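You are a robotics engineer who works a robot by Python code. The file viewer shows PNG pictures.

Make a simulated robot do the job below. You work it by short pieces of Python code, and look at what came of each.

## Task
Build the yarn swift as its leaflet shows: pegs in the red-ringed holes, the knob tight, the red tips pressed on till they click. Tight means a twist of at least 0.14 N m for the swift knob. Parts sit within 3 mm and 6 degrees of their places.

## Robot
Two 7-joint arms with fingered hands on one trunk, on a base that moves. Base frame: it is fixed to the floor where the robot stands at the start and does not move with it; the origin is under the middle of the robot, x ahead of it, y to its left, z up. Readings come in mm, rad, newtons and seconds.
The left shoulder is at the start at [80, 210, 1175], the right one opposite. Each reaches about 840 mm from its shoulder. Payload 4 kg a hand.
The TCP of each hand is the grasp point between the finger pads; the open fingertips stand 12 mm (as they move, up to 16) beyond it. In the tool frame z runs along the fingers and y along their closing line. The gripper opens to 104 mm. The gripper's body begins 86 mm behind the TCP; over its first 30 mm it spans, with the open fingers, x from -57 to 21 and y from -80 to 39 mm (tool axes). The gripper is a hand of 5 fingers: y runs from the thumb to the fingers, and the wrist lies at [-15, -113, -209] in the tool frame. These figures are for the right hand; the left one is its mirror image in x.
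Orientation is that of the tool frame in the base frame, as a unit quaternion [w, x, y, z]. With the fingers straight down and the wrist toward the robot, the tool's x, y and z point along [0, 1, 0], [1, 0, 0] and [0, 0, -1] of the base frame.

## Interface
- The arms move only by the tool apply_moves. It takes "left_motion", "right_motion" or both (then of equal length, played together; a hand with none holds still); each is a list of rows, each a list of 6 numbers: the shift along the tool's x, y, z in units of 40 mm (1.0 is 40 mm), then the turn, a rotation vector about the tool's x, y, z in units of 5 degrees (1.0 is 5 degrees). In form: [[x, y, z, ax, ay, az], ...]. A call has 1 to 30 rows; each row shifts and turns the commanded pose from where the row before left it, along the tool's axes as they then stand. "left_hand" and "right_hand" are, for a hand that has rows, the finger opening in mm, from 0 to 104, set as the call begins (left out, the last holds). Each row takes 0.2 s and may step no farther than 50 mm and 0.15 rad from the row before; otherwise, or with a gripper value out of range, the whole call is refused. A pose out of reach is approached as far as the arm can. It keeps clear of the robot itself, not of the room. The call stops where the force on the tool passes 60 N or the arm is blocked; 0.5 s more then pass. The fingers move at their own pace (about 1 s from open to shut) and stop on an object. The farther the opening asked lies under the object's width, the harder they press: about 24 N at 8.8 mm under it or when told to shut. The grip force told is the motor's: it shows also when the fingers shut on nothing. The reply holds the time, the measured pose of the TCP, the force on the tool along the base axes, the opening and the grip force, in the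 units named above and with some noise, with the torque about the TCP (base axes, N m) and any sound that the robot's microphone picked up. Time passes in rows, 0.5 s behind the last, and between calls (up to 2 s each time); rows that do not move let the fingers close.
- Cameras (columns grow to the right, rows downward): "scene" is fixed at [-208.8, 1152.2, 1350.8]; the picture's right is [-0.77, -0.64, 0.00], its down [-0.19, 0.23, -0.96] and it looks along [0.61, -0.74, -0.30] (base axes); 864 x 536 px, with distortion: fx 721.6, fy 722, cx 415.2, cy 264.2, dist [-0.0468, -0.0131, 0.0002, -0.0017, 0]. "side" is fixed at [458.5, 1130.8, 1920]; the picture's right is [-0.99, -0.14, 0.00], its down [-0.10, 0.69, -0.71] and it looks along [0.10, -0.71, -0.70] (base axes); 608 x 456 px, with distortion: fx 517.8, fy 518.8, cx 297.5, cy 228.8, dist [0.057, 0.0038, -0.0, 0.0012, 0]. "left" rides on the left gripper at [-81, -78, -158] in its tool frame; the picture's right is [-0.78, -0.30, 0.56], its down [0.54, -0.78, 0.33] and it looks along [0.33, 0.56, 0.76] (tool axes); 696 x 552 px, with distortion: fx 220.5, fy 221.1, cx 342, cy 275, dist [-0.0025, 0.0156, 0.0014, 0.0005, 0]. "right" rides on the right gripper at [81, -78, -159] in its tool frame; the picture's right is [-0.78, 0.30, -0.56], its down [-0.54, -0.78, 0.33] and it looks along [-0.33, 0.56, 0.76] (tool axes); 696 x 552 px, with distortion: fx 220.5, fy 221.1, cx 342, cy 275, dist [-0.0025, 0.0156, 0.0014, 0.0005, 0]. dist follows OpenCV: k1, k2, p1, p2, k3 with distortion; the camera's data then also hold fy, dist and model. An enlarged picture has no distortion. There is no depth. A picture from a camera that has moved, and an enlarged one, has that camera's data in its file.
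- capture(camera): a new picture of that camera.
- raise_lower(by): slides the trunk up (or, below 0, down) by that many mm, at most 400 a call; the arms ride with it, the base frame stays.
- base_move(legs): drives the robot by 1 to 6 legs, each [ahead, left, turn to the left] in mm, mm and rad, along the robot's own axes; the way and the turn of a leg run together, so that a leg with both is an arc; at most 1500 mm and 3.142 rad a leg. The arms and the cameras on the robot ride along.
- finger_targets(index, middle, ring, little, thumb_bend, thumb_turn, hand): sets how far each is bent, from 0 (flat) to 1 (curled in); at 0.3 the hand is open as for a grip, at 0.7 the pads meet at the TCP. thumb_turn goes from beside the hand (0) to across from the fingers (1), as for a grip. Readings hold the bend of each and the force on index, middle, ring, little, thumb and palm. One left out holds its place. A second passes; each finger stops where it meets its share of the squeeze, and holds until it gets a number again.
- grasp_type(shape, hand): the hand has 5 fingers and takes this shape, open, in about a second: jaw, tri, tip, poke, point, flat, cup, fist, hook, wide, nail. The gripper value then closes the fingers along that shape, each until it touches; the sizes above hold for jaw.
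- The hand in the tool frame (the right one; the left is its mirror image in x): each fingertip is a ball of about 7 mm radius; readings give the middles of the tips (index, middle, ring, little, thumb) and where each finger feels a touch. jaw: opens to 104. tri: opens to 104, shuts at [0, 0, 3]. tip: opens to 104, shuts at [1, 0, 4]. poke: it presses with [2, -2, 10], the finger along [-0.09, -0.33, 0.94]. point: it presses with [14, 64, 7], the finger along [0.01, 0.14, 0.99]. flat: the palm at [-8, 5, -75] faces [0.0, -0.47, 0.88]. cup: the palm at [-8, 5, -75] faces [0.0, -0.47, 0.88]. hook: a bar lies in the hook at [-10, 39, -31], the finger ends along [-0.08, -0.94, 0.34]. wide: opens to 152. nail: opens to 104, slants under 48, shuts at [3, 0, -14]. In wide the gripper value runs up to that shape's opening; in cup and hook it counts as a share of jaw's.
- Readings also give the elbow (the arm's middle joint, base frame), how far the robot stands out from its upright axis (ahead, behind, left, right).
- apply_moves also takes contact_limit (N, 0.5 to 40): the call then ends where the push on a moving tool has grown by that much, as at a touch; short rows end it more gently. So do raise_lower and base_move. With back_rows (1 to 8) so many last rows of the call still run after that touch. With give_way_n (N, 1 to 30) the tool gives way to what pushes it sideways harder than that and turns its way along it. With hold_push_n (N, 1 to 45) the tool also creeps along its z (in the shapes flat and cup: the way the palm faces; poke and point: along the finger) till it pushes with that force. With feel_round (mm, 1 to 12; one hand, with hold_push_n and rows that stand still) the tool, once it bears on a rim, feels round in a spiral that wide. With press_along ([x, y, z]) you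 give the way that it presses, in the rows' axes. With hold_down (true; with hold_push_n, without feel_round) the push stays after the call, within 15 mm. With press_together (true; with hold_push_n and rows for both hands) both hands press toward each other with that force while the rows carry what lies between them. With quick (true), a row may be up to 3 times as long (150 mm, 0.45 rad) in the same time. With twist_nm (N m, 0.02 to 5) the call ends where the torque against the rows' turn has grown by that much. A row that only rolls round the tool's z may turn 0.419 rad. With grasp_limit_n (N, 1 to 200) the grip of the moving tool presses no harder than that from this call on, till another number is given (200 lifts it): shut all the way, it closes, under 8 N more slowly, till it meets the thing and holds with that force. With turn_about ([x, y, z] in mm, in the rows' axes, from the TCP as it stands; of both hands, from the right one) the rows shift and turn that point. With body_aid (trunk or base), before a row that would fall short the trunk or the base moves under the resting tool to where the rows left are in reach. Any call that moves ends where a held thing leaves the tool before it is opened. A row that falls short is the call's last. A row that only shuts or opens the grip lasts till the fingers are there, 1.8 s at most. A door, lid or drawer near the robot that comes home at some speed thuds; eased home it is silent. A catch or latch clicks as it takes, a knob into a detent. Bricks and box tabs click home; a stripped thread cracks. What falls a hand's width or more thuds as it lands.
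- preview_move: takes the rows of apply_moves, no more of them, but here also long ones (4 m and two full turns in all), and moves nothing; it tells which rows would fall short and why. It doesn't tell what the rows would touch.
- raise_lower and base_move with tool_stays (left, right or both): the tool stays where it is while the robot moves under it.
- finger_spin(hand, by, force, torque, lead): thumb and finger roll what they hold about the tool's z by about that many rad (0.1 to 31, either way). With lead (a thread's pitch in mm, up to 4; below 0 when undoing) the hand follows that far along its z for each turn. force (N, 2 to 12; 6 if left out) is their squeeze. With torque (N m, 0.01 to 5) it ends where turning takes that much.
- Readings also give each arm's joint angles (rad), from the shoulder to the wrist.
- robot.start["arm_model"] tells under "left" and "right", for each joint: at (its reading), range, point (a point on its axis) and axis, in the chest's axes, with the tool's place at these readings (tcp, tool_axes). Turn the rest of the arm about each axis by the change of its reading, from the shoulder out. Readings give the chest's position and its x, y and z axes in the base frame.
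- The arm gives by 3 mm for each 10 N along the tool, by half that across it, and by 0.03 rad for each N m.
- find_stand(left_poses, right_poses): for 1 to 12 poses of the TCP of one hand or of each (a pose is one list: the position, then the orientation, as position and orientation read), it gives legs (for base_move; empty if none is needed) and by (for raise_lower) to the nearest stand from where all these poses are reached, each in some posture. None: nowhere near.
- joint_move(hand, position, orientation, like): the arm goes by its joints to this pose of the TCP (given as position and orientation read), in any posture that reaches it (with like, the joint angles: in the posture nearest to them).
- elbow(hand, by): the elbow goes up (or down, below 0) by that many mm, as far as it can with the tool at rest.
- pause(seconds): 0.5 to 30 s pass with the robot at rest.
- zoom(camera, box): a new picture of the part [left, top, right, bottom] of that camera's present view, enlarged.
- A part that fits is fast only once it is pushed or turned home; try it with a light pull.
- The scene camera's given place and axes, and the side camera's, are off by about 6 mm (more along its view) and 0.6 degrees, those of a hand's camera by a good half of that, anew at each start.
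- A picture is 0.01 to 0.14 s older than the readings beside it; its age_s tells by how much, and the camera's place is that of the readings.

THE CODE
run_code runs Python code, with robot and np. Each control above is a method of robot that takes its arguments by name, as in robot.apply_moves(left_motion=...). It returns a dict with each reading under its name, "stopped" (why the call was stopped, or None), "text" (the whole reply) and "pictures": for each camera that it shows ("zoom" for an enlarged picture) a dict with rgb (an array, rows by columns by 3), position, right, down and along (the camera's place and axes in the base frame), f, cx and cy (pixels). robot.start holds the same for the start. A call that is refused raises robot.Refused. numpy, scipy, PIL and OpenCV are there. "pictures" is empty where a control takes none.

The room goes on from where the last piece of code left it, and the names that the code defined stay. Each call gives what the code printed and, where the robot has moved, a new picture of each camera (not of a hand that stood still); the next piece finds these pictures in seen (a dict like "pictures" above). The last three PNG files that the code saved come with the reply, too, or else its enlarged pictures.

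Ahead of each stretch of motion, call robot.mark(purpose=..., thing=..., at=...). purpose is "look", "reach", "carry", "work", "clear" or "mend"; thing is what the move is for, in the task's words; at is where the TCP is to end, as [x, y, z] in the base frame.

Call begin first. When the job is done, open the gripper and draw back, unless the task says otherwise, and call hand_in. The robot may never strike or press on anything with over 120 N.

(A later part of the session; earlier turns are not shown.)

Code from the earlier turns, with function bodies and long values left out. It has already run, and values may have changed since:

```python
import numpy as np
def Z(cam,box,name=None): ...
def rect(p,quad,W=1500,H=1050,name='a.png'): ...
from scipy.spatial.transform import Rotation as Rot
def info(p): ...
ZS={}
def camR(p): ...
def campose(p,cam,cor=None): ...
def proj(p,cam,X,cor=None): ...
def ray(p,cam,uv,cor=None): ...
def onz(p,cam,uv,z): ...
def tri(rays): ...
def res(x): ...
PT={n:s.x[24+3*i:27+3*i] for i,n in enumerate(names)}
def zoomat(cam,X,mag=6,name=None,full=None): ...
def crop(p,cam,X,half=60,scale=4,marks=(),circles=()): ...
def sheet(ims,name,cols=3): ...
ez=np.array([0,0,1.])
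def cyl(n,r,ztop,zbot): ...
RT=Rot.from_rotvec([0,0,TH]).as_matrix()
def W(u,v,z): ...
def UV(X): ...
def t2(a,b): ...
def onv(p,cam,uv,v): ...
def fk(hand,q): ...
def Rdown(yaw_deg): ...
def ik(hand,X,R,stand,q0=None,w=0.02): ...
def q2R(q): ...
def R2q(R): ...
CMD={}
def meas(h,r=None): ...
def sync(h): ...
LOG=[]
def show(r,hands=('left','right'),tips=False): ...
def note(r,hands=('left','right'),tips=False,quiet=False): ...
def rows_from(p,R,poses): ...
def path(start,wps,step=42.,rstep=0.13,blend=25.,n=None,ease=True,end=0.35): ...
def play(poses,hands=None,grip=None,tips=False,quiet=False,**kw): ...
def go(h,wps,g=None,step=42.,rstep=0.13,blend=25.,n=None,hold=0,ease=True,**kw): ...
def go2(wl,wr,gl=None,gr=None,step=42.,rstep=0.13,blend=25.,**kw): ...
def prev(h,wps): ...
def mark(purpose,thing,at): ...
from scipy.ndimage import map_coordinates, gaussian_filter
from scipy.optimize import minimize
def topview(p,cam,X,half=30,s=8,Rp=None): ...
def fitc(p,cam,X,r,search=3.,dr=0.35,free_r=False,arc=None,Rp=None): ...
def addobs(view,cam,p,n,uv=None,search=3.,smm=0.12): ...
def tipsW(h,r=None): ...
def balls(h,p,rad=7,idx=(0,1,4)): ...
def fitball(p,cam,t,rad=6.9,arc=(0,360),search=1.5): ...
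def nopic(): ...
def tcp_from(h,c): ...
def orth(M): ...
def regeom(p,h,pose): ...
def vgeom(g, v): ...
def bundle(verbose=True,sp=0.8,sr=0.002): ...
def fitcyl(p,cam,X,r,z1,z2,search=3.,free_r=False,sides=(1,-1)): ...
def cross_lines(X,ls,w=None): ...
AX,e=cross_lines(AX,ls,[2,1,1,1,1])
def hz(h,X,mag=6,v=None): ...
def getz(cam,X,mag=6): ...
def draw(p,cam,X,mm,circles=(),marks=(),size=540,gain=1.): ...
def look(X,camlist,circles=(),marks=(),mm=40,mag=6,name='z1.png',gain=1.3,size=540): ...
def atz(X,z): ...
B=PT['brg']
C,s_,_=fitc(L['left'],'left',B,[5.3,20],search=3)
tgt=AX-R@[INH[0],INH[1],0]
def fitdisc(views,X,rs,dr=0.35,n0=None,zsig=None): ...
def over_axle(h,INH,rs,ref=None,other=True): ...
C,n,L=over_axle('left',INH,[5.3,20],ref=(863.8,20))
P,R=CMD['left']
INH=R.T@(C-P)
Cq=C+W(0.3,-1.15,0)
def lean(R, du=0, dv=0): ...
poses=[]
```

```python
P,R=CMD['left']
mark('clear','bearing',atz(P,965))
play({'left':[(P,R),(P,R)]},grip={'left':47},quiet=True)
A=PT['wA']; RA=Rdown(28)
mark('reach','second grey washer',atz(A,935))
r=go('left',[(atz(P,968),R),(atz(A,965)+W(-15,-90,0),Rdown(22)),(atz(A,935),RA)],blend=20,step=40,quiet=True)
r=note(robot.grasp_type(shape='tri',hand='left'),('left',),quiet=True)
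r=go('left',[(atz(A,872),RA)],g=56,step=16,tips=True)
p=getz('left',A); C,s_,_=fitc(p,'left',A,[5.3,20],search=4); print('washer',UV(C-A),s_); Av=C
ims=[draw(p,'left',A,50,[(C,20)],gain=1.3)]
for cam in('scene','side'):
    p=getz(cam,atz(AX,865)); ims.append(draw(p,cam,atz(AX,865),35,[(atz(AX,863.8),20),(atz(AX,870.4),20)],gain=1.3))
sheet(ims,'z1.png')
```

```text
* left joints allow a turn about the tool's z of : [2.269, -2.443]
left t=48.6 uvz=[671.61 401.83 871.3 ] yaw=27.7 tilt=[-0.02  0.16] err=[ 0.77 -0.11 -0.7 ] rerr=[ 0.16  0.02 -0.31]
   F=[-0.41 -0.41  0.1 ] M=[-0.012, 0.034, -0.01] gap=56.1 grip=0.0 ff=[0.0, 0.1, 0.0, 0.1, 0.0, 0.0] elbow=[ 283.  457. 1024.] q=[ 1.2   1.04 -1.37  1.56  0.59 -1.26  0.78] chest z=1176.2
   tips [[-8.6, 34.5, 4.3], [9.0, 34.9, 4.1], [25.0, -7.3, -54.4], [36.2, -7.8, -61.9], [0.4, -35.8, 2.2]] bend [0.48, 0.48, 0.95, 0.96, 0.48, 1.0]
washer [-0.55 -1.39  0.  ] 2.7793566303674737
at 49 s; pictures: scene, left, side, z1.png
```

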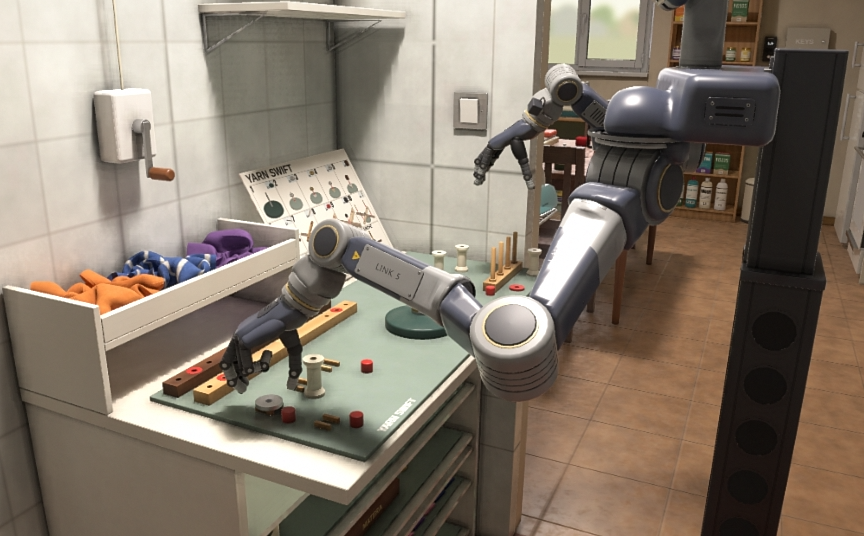

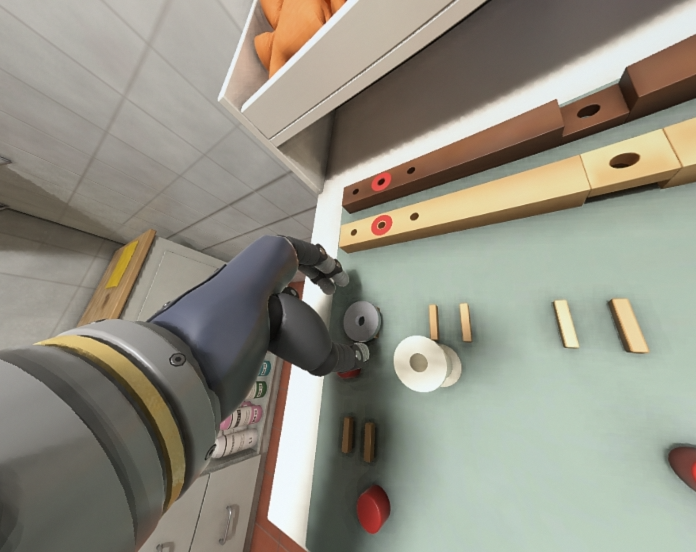

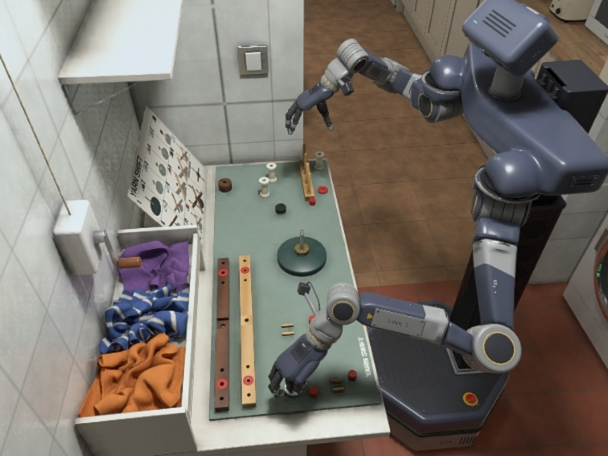

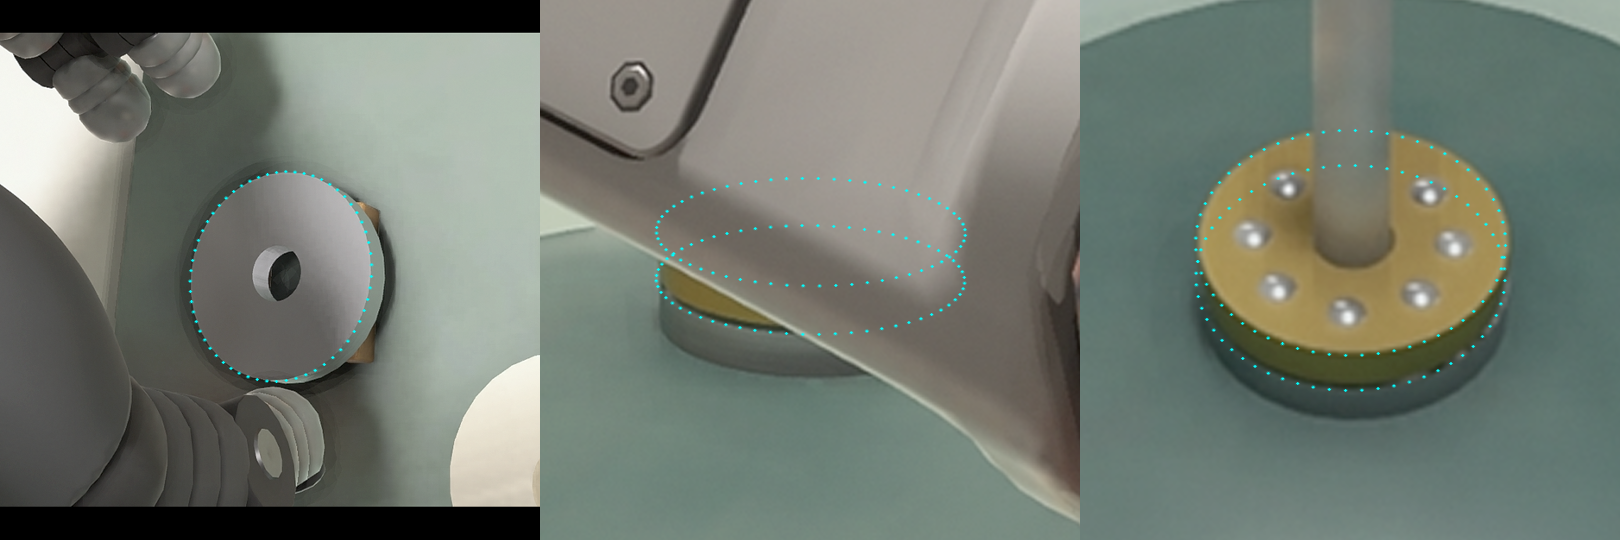

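```python
sync('left')
G=atz((Av+A)/2,845.0)-RA@[0,0.3,0]
mark('reach','second grey washer',G)
go('left',[(G+[0,0,12],RA),(G,RA)],step=12,quiet=True)
r=play({'left':[CMD['left']]},grip={'left':25},grasp_limit_n=12,tips=True)
p=getz('left',A); P,R=meas('left'); C,s_,_=fitc(p,'left',A,[5.3,20],search=3); INH=R.T@(C-P); print(INH,s_)
ff=r['left_finger forces']
if min(ff[0],ff[1],ff[4])>2 and abs(INH[0])<3:
    RX=Rdown(-10)
    tgt=AX-RX@[INH[0],INH[1],0]; tgt[2]=AX[2]+INH[2]+6+9
    mark('carry','second grey washer',tgt)
    r=go('left',[(atz(P,935),RA),(tgt+W(15,70,16),Rdown(-5)),(tgt,RX)],step=38,blend=35,tips=True)
    C,n,L=over_axle('left',INH,[5.3,20],ref=(870.8,20))
```

```text
* left_mean force : [0.06, -0.18, 0.67]
  * left_touch : [[-7.2, 18.7, 3.3], [9.3, 18.0, 5.5], None, None, [0.0, -18.8, 5.7]]
  * right_mean force : [-0.11, 0.11, -0.01]
  * left joints allow a turn about the tool's z of : [2.269, -2.269]
left t=51.1 uvz=[669.76 402.28 850.1 ] yaw=28.2 tilt=[0. 0.] err=[-0.53  1.17  5.1 ] rerr=[0.  0.  0.2]
   F=[ 1.02 -0.04  3.1 ] M=[-0.041, 0.041, 0.0] gap=32.0 grip=12.0 ff=[4.4, 5.4, 0.1, 0.1, 9.2, 0.0] elbow=[ 278.  447. 1010.] q=[ 1.21  0.99 -1.4   1.54  0.54 -1.22  0.79] chest z=1176.3
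   tips [[-8.7, 22.3, 3.7], [9.6, 23.5, 4.3], [24.5, -7.6, -60.7], [36.7, -7.7, -65.6], [0.2, -21.9, 2.4]] bend [0.58, 0.58, 0.99, 1.0, 0.57, 1.0]
[0.94 1.01 6.1 ] 2.550712055898508
  * left_touch : [[-5.5, 15.2, 5.2], [8.4, 15.6, 5.0], None, None, [1.9, -22.5, 10.7]]
  * left joints allow a turn about the tool's z of : [3.491, -2.269]
left t=54.6 uvz=[609.06   1.32 966.2 ] yaw=-9.8 tilt=[-0.06  0.1 ] err=[-0.21 -0.25  2.61] rerr=[0.1  0.06 0.23]
   F=[-0.15  0.24  0.3 ] M=[0.01, -0.002, -0.01] gap=25.2 grip=3.3 ff=[1.4, 2.1, 0.0, 0.0, 3.8, 0.1] elbow=[ 471.  320. 1080.] q=[ 0.33  1.26 -1.32  1.82  0.71 -1.63  1.12] chest z=1178.5
   tips [[-9.5, 19.8, 4.0], [9.2, 19.9, 5.1], [25.7, -6.0, -61.5], [36.0, -6.8, -67.8], [-0.9, -20.0, 3.2]] bend [0.6, 0.6, 0.99, 1.0, 0.6, 1.0]
part-axle [-5.07 -0.9  17.55] tilt [-6.63  3.45] 1.65 in tool [-0.54 -3.65  6.15]
stack top seen at [-0.21  0.46  0.  ] 4.37
left axle line [-0.59  0.81  0.  ] [0.35 1.67 5.  ]  part-axle along it 1.897053577510302
at 55 s; pictures: scene, left, side, z1.png
```

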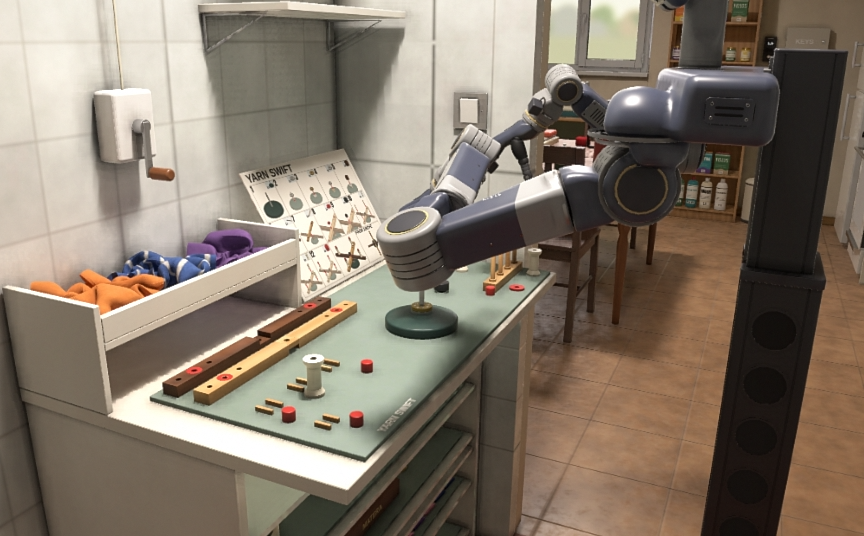

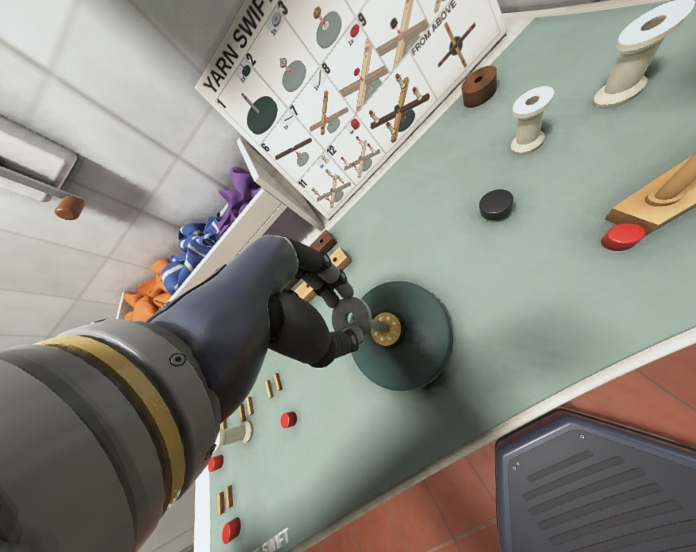

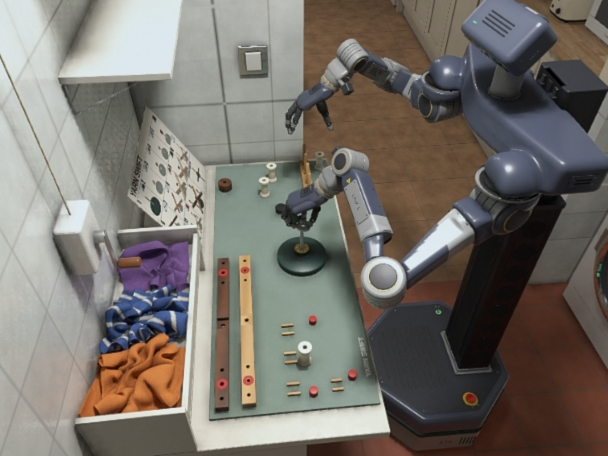

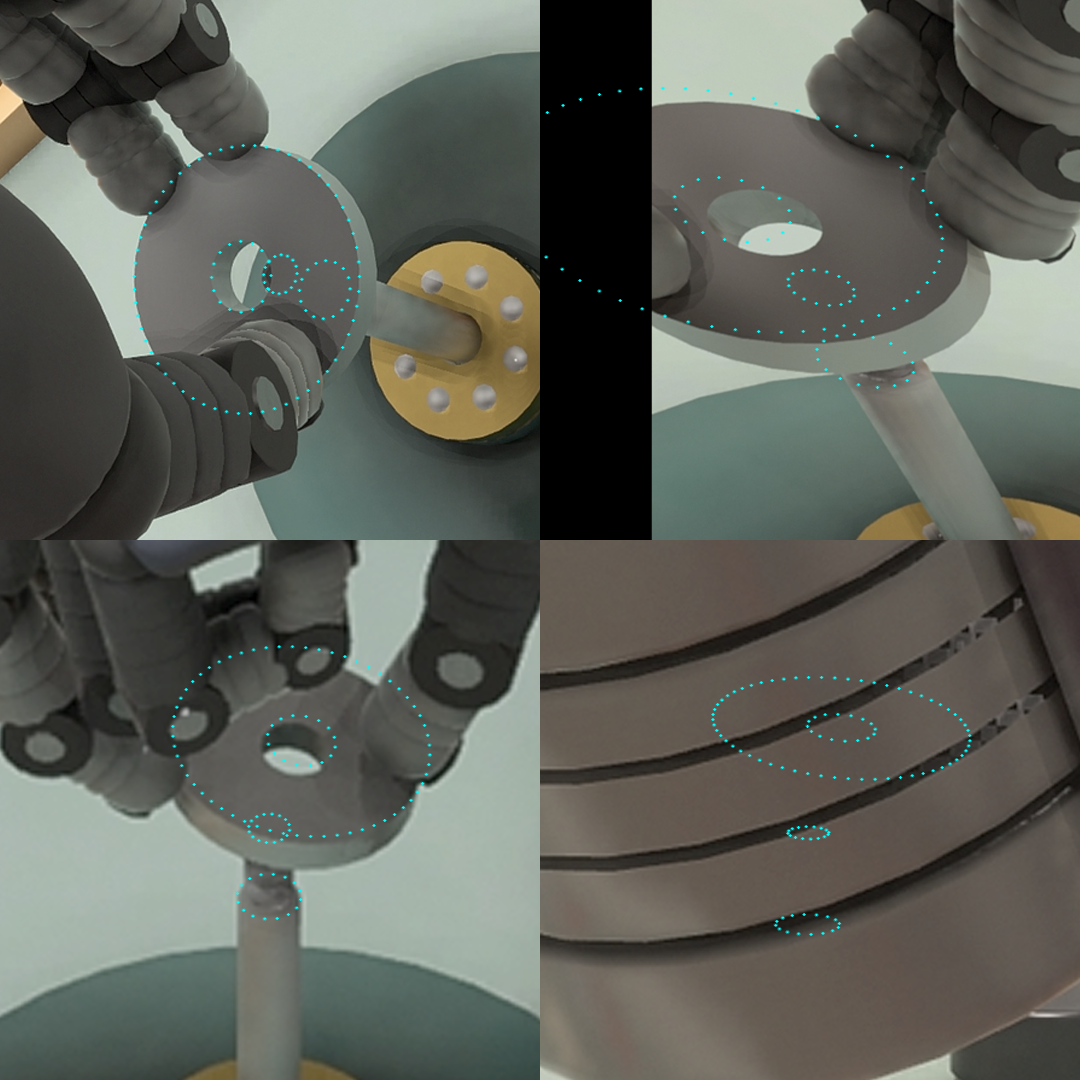

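```python
for l in LOG[-4:]: print(l['time_s'],UV(l['left_position']),l['left_wrist_force'],l['left_finger forces'],l['chest position'])
def shifted(p,d):
    q=dict(p); q['position']=p['position']-d; return q
pl=shifted(L['left'],W(-0.21,0.46,0))
lr=fitcyl(L['right'],'right',AX,5,885,920,search=5); print('right axle',UV(lr[0]),lr[1:])
pr=shifted(L['right'],lr[0]*lr[1])
C2,n2,s_=fitdisc([(pl,'left'),(L['side'],'side')],C+W(0.8,0,-2),[5.3,20]); print(UV(C2-AX),np.degrees(UV(n2)[:2]),s_)
C3,n3,s_=fitdisc([(pl,'left'),(L['side'],'side'),(pr,'right')],C2,[5.3,20]); print(UV(C3-AX),np.degrees(UV(n3)[:2]),s_)
X=C2-[0,0,10]
sheet([draw(p,c,X,36,[(C2,20,n2),(C2,5.3,n2),(C2-6*n2,20,n2),(atz(AX,927.5),5)],gain=1.4) for p,c in[(pl,'left'),(L['side'],'side'),(pr,'right')]],'z1.png')
```

```text
48.6 [671.61 401.83 871.3 ] [-0.3, -0.5, 0.1] [0.0, 0.1, 0.0, 0.1, 0.0, 0.0] [127.1, 29.8, 1176.2]
49.8 [669.4  401.65 846.7 ] [-0.3, 0.5, 0.2] [0.0, 0.0, 0.1, 0.1, 0.0, 0.0] [127.0, 29.7, 1176.2]
51.1 [669.76 402.28 850.1 ] [1.0, 0.2, 3.1] [4.4, 5.4, 0.1, 0.1, 9.2, 0.0] [127.0, 29.5, 1176.3]
54.6 [609.06   1.32 966.2 ] [-0.2, 0.2, 0.3] [1.4, 2.1, 0.0, 0.0, 3.8, 0.1] [127.3, 29.3, 1178.5]
right axle [-0.86  0.51  0.  ] (np.float64(-1.4500000000000126), np.float64(1.9537458509191263), 5)
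[-4.02 -0.69 15.96] [-7.37  2.73] 1.3786614496521832
[-4.26 -0.98 15.38] [-6.32  2.42] 1.2113013664426995
at 55 s; pictures: z1.png
```

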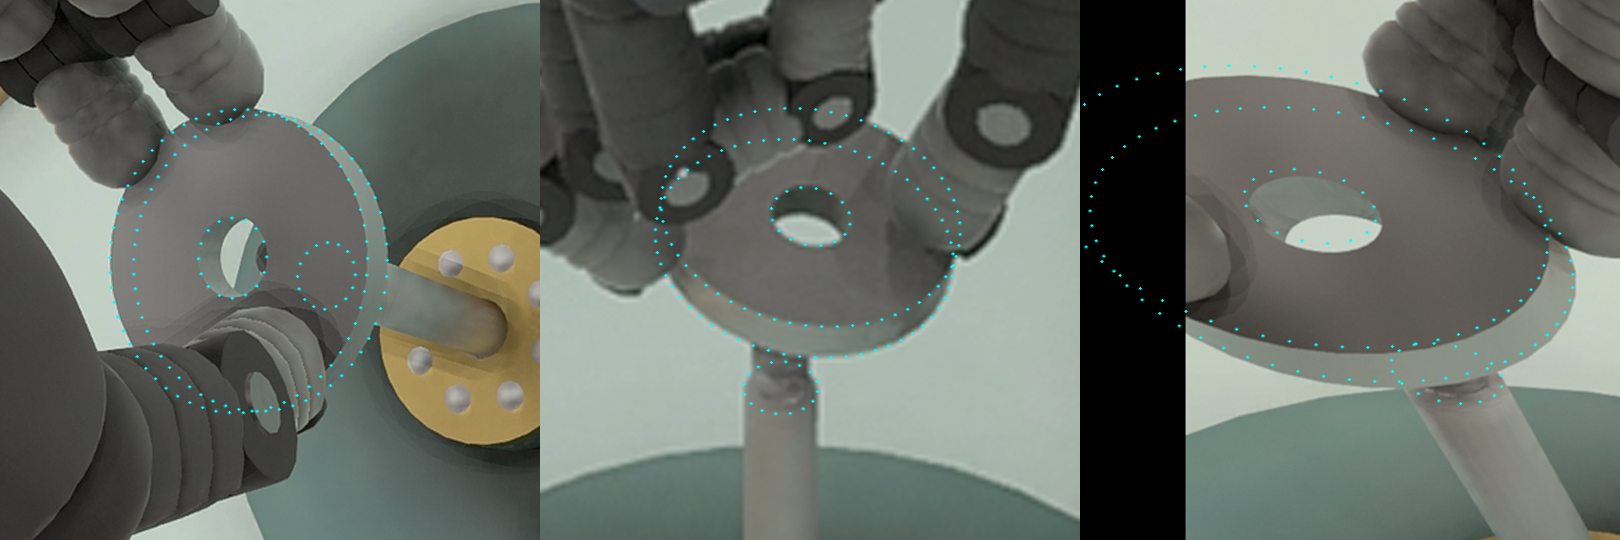

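```python
sync('left'); P,R=CMD['left']
Cw=C2+W(-0.21,0.46,0); INH=R.T@(Cw-P)
ax_=np.cross(n2,ez); ang=np.arcsin(np.linalg.norm(ax_)); ax_/=np.linalg.norm(ax_)
Cq=AX+W(-0.21,0.46,0)
poses=[]
for z,f in[(957,0.5),(954.5,1),(951,1),(946,1),(940,1),(934,1),(928,1),(915,1),(900,1),(888,1),(882,1)]:
    Rk=Rot.from_rotvec(ax_*ang*f).as_matrix()@R
    poses.append((atz(Cw+(Cq-Cw)*f,z)-Rk@INH,Rk))
mark('carry','second grey washer',poses[-1][0])
r=play({'left':poses},contact_limit=4,tips=True)
```

```text
STOPPED: stopped in row 9 (left hand): the held thing left the tool; the commanded pose is now the measured one
  * left joints allow a turn about the tool's z of : [2.618, -2.269]
  * stopped in row 9 (left hand) : the held thing left the tool; the commanded pose is now the measured one
left t=57.6 uvz=[614.64   0.99 916.2 ] yaw=-9.6 tilt=[-7.24  2.9 ] err=[ 0.59 -0.67 26.93] rerr=[ 0.1  -0.19  0.08]
   F=[-0.14 -0.17  0.7 ] M=[-0.027, -0.024, 0.01] gap=25.8 grip=0.0 ff=[0.0, 0.0, 0.0, 0.1, 0.0, 0.1] elbow=[ 470.  310. 1066.] q=[ 0.3   1.2  -1.36  1.67  0.74 -1.58  1.05] chest z=1178.2
   tips [[-9.5, 19.8, 4.0], [8.0, 21.3, 4.3], [24.9, -6.5, -56.2], [36.3, -8.7, -62.1], [0.7, -20.8, 2.0]] bend [0.6, 0.59, 0.95, 0.96, 0.6, 1.0]
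at 58 s; pictures: scene, left, side
```

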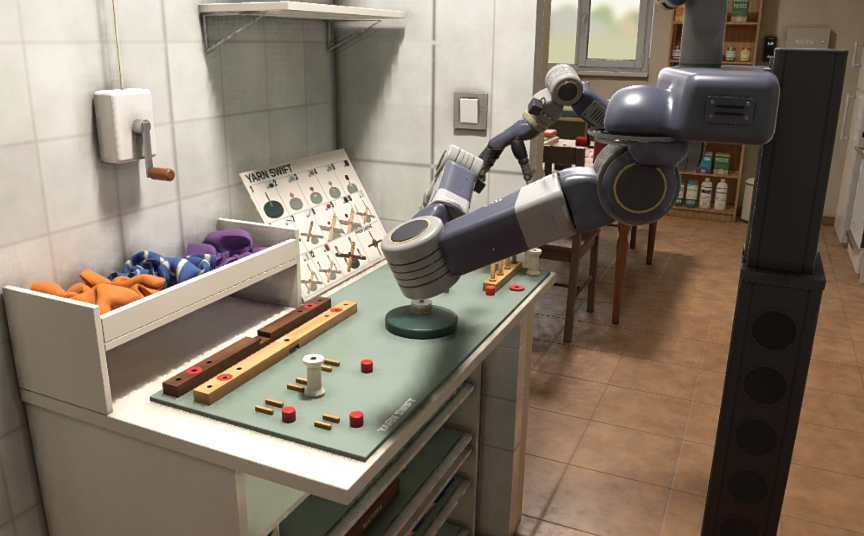

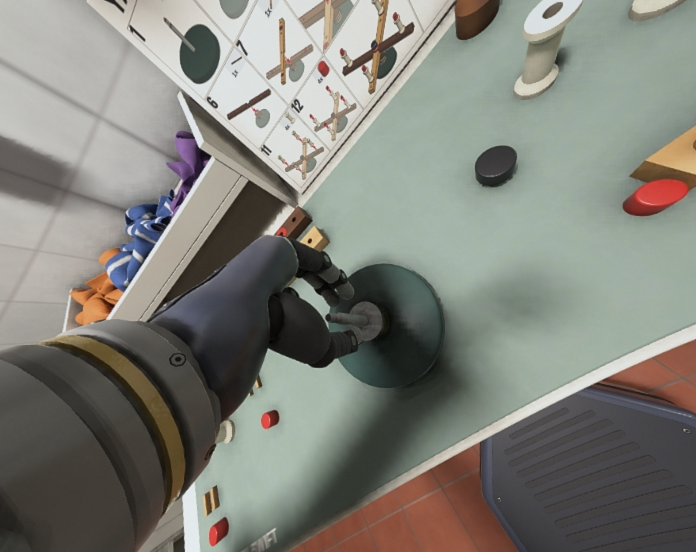

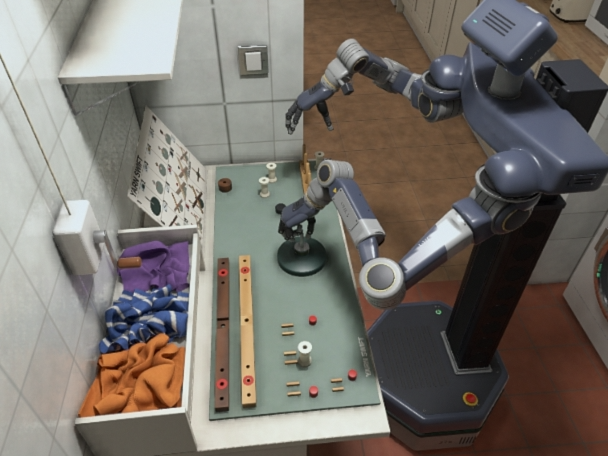

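```python
S=PT['spc']; RS=Rdown(-5)
mark('reach','spacer',atz(S,885))
r=note(robot.grasp_type(shape='tri',hand='right'),('right',),quiet=True)
sync('left'); sync('right'); P,R=CMD['left']
r=go2([(atz(P,985),R),(W(740,235,975),Rdown(0))],[(atz(S,990)+W(-30,0,0),RS),(atz(S,885),RS)],gl=46,gr=60,blend=25,step=36,tips=True)
p=getz('right',S); C,s_,_=fitc(p,'right',S,[5.3,22],search=5); print('spacer',UV(C-S),s_); Sv=C
ims=[draw(p,'right',atz(S,865),55,[(C,22),(C,5.3)]+balls('right',p),gain=1.3)]
for cam in('scene','side'):
    p=getz(cam,atz(AX,870)); ims.append(draw(p,cam,atz(AX,870),35,[(atz(AX,871.8),20),(atz(AX,877.8),20)],gain=1.3))
for cam in('scene','side'):
    p=getz(cam,atz(S,870)); ZS['hr_'+cam]=p; ims.append(draw(p,cam,atz(S,870),55,[(S,22)]+balls('right',p),gain=1.3))
sheet(ims,'z1.png')
```

```text
* left joints allow a turn about the tool's z of : [1.92, -2.094]
  * right joints allow a turn about the tool's z of : [1.396, -0.873]
left t=61.4 uvz=[740.66 234.63 974.7 ] yaw=0.1 tilt=[-0.04 -0.32] err=[ 0.66 -0.37 -0.3 ] rerr=[-0.32  0.04  0.06]
   F=[-1.07 -0.15  0.5 ] M=[0.029, -0.007, 0.04] gap=45.4 grip=0.0 ff=[0.0, 0.0, 0.0, 0.0, 0.0, 0.0] elbow=[ 396.  423. 1079.] q=[ 0.77  1.25 -1.18  1.47  0.86 -1.35  0.56] chest z=1180.3
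   tips [[-9.1, 29.8, 3.7], [7.2, 30.9, 4.0], [24.5, -7.3, -55.6], [36.3, -8.7, -62.1], [-0.5, -31.0, 3.2]] bend [0.53, 0.52, 0.95, 0.96, 0.53, 1.0]
right t=61.4 uvz=[ 825.37 -326.87  885.  ] yaw=-5.0 tilt=[ 0.07 -0.09] err=[-1.08  1.89  0.  ] rerr=[-0.09 -0.07  0.01]
   F=[-0.77 -0.22 -0.4 ] M=[-0.029, 0.007, 0.0] gap=59.8 grip=0.1 ff=[0.0, 0.0, 0.0, 0.0, 0.0, 0.1] elbow=[ 415. -399. 1072.] q=[ 0.66  1.23 -1.22  0.91  0.9  -0.99  0.3 ] chest z=1180.3
   tips [[8.6, 37.5, 3.7], [-9.1, 37.6, 4.2], [-24.7, -8.0, -55.7], [-36.2, -8.9, -61.9], [-0.4, -38.8, 2.8]] bend [0.47, 0.47, 0.95, 0.96, 0.47, 1.0]
spacer [-0.11  0.48  0.  ] 3.027844321410486
at 61 s; pictures: scene, right, left, side, z1.png
```

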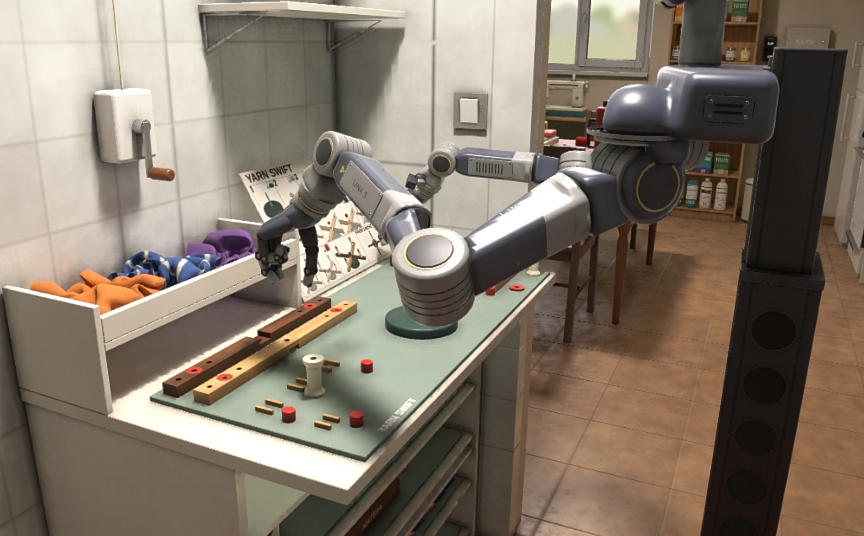

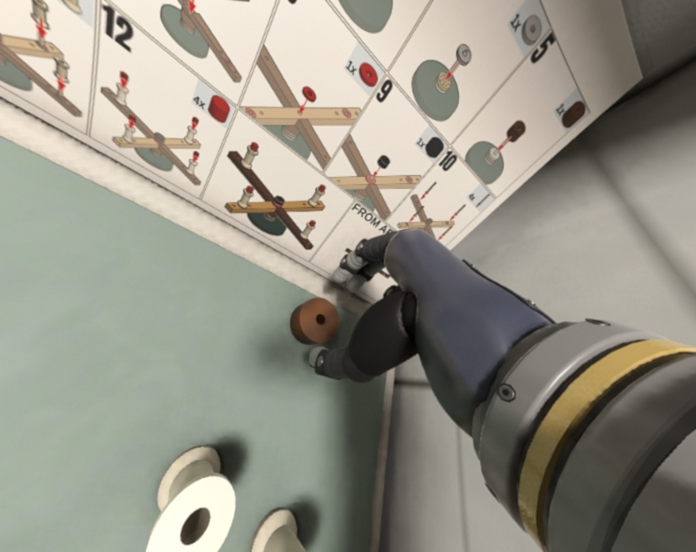

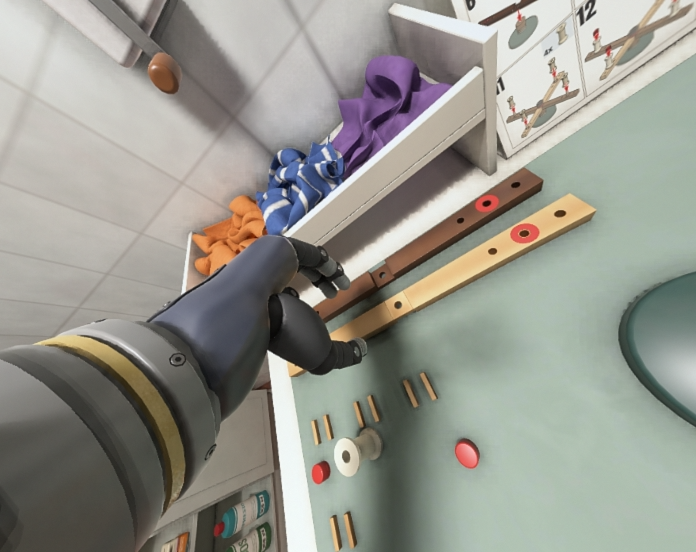

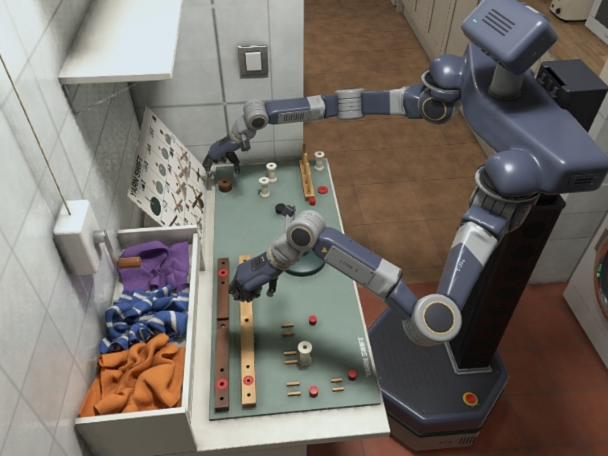

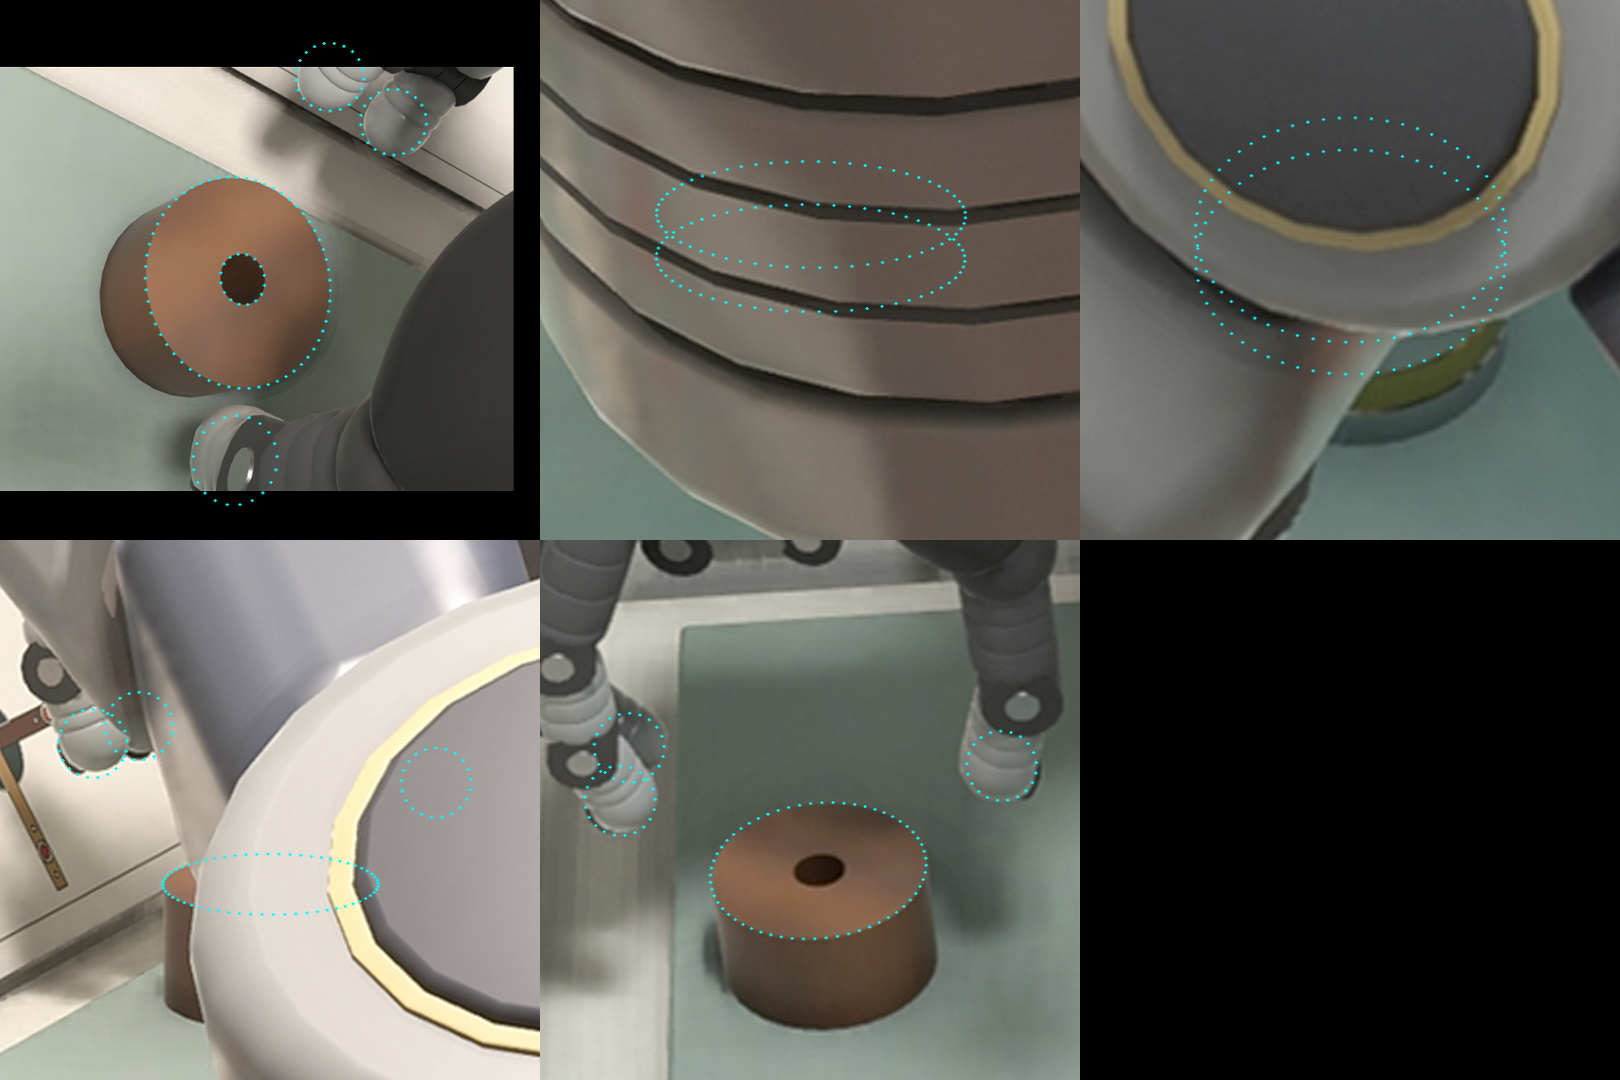

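```python
sync('right')
G=atz(Sv,846.5)
mark('reach','spacer',G)
r=go('right',[(G+[0,0,16],RS),(G,RS)],step=14,hold=1)
e=meas('right')[0]-G
if np.abs(e).max()<3:
    r=play({'right':[CMD['right']]},grip={'right':25},grasp_limit_n=12,tips=True)
    p=getz('right',S); P,R=meas('right'); C,s_,_=fitc(p,'right',S,[5.3,22],search=3); INH=R.T@(C-P); print(INH,s_)
    sheet([draw(p,'right',S,45,[(C,22),(C,5.3)],gain=1.3)],'z1.png')
```

```text
* right joints allow a turn about the tool's z of : [1.222, -0.873]
right t=62.8 uvz=[ 826.21 -328.93  847.6 ] yaw=-5.0 tilt=[ 0.07 -0.09] err=[-0.14 -0.64  1.1 ] rerr=[-0.09 -0.07  0.01]
   F=[1.26 0.1  0.2 ] M=[-0.029, -0.034, -0.03] gap=59.8 grip=0.1 ff=[0.1, 0.0, 0.0, 0.1, 0.0, 0.1] elbow=[ 416. -392. 1058.] q=[ 0.65  1.18 -1.25  0.85  0.89 -0.91  0.29] chest z=1179.2
  * left_mean force : [0.07, -0.31, -0.04]
  * right_mean force : [0.15, -0.07, 0.03]
  * right_touch : [[7.7, 19.6, 3.6], [-8.4, 20.3, 4.4], None, None, [0.2, -20.7, 2.3]]
  * right joints allow a turn about the tool's z of : [1.222, -0.873]
right t=64.1 uvz=[ 826.08 -329.    847.6 ] yaw=-5.1 tilt=[ 0.07 -0.09] err=[-0.26 -0.71  1.1 ] rerr=[-0.09 -0.07 -0.07]
   F=[ 0.07  0.7  -0.2 ] M=[-0.032, -0.003, 0.0] gap=36.5 grip=12.0 ff=[5.0, 6.5, 0.0, 0.0, 11.2, 0.1] elbow=[ 416. -392. 1058.] q=[ 0.65  1.18 -1.25  0.85  0.89 -0.91  0.29] chest z=1179.2
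   tips [[9.5, 24.4, 3.9], [-8.2, 24.8, 3.9], [-24.8, -7.7, -60.5], [-36.2, -7.8, -65.7], [-0.2, -26.6, 2.3]] bend [0.57, 0.57, 0.98, 0.99, 0.55, 1.0]
[-1.17  0.48 -6.79] 2.81648077808446
at 64 s; pictures: scene, right, side, z1.png
```

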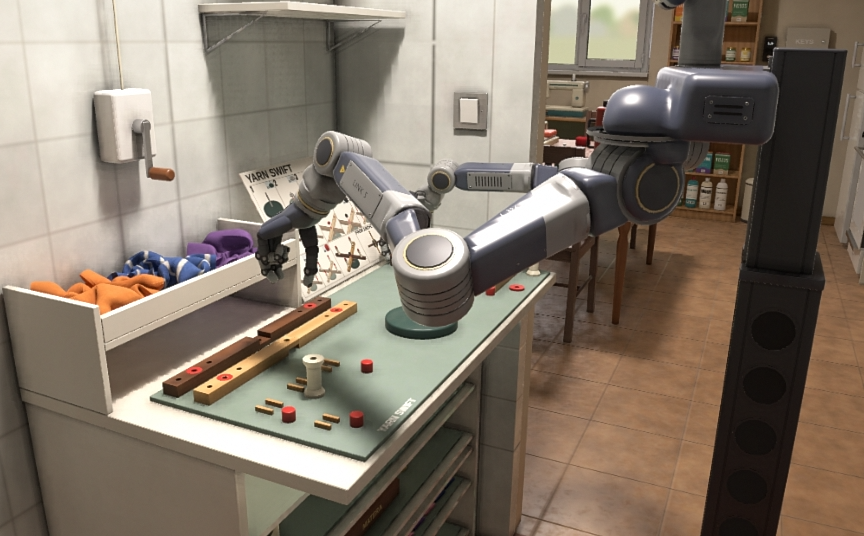

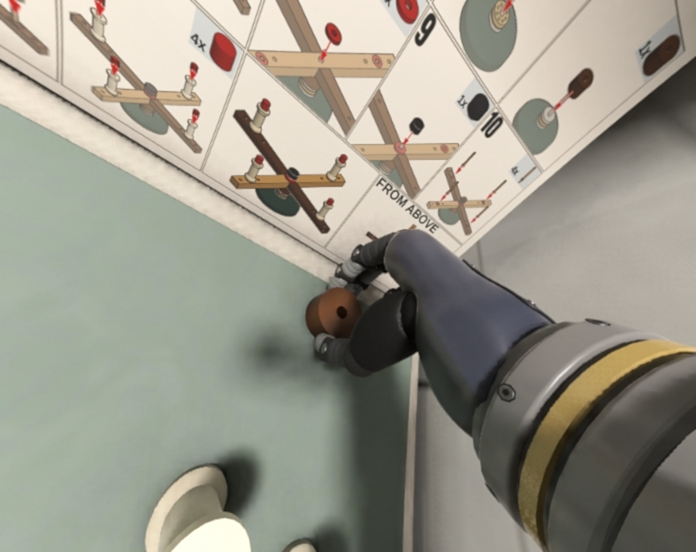

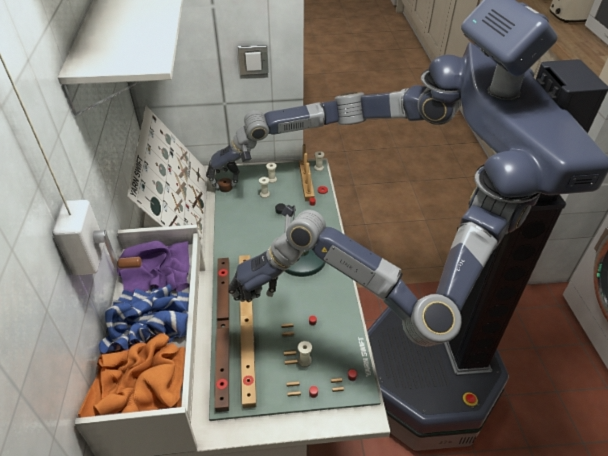

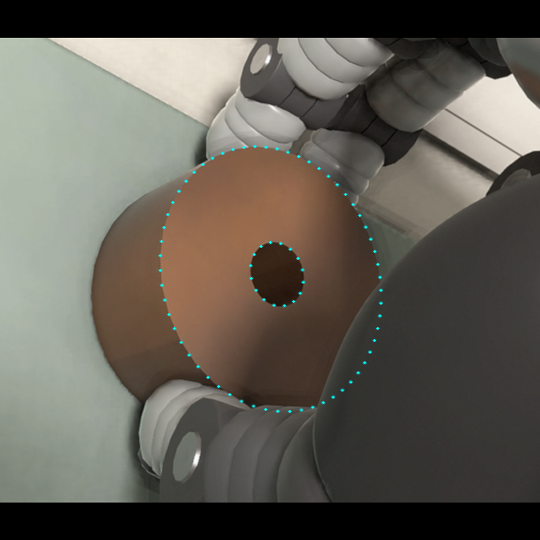

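```python
Z('right',[200,80,370,240],'z2.png'); Z('right',[340,60,520,240],'z3.png')
RX=Rdown(20)
tgt=AX-RX@[INH[0],INH[1],0]; tgt[2]=AX[2]+INH[2]+24+9
mark('carry','spacer',tgt)
P=CMD['right'][0]
r=go('right',[(atz(P,930)+W(-10,0,0),RS),(tgt+W(45,-70,14),Rdown(15)),(tgt,RX)],step=38,blend=40,hold=1,tips=True)
C,n,L=over_axle('right',INH,[5.3,22],ref=(877.8,20))
```

```text
* right_touch : [[7.2, 20.4, 4.4], [-8.1, 19.7, 3.6], None, None, [0.6, -20.4, 2.8]]
  * right joints allow a turn about the tool's z of : [2.443, -3.316]
right t=67.9 uvz=[610.92   3.03 970.3 ] yaw=20.0 tilt=[-0.08 -0.09] err=[ 1.34 -0.23  1.6 ] rerr=[-0.09  0.08  0.05]
   F=[-0.31 -0.44  0.4 ] M=[0.029, -0.007, 0.01] gap=36.6 grip=12.0 ff=[5.0, 6.3, 0.0, 0.0, 11.0, 0.1] elbow=[ 462. -336. 1089.] q=[ 0.37  1.28 -1.32  1.81  0.8  -1.5   0.95] chest z=1177.8
   tips [[9.5, 24.4, 3.9], [-8.6, 23.9, 4.3], [-26.2, -4.7, -64.8], [-37.2, -5.5, -70.2], [1.2, -26.1, 3.6]] bend [0.57, 0.57, 1.0, 1.0, 0.55, 1.0]
part-axle [ 1.31 -0.18 34.56] tilt [0.06 0.13] 2.23 in tool [-1.13  0.46 -6.76]
stack top seen at [0.46 0.2  0.  ] 4.48
right axle line [0.44 0.9  0.  ] [0.15 1.2  5.  ]  part-axle along it 0.2633347127111849
at 68 s; pictures: scene, right, side, z2.png, z3.png, z1.png
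```

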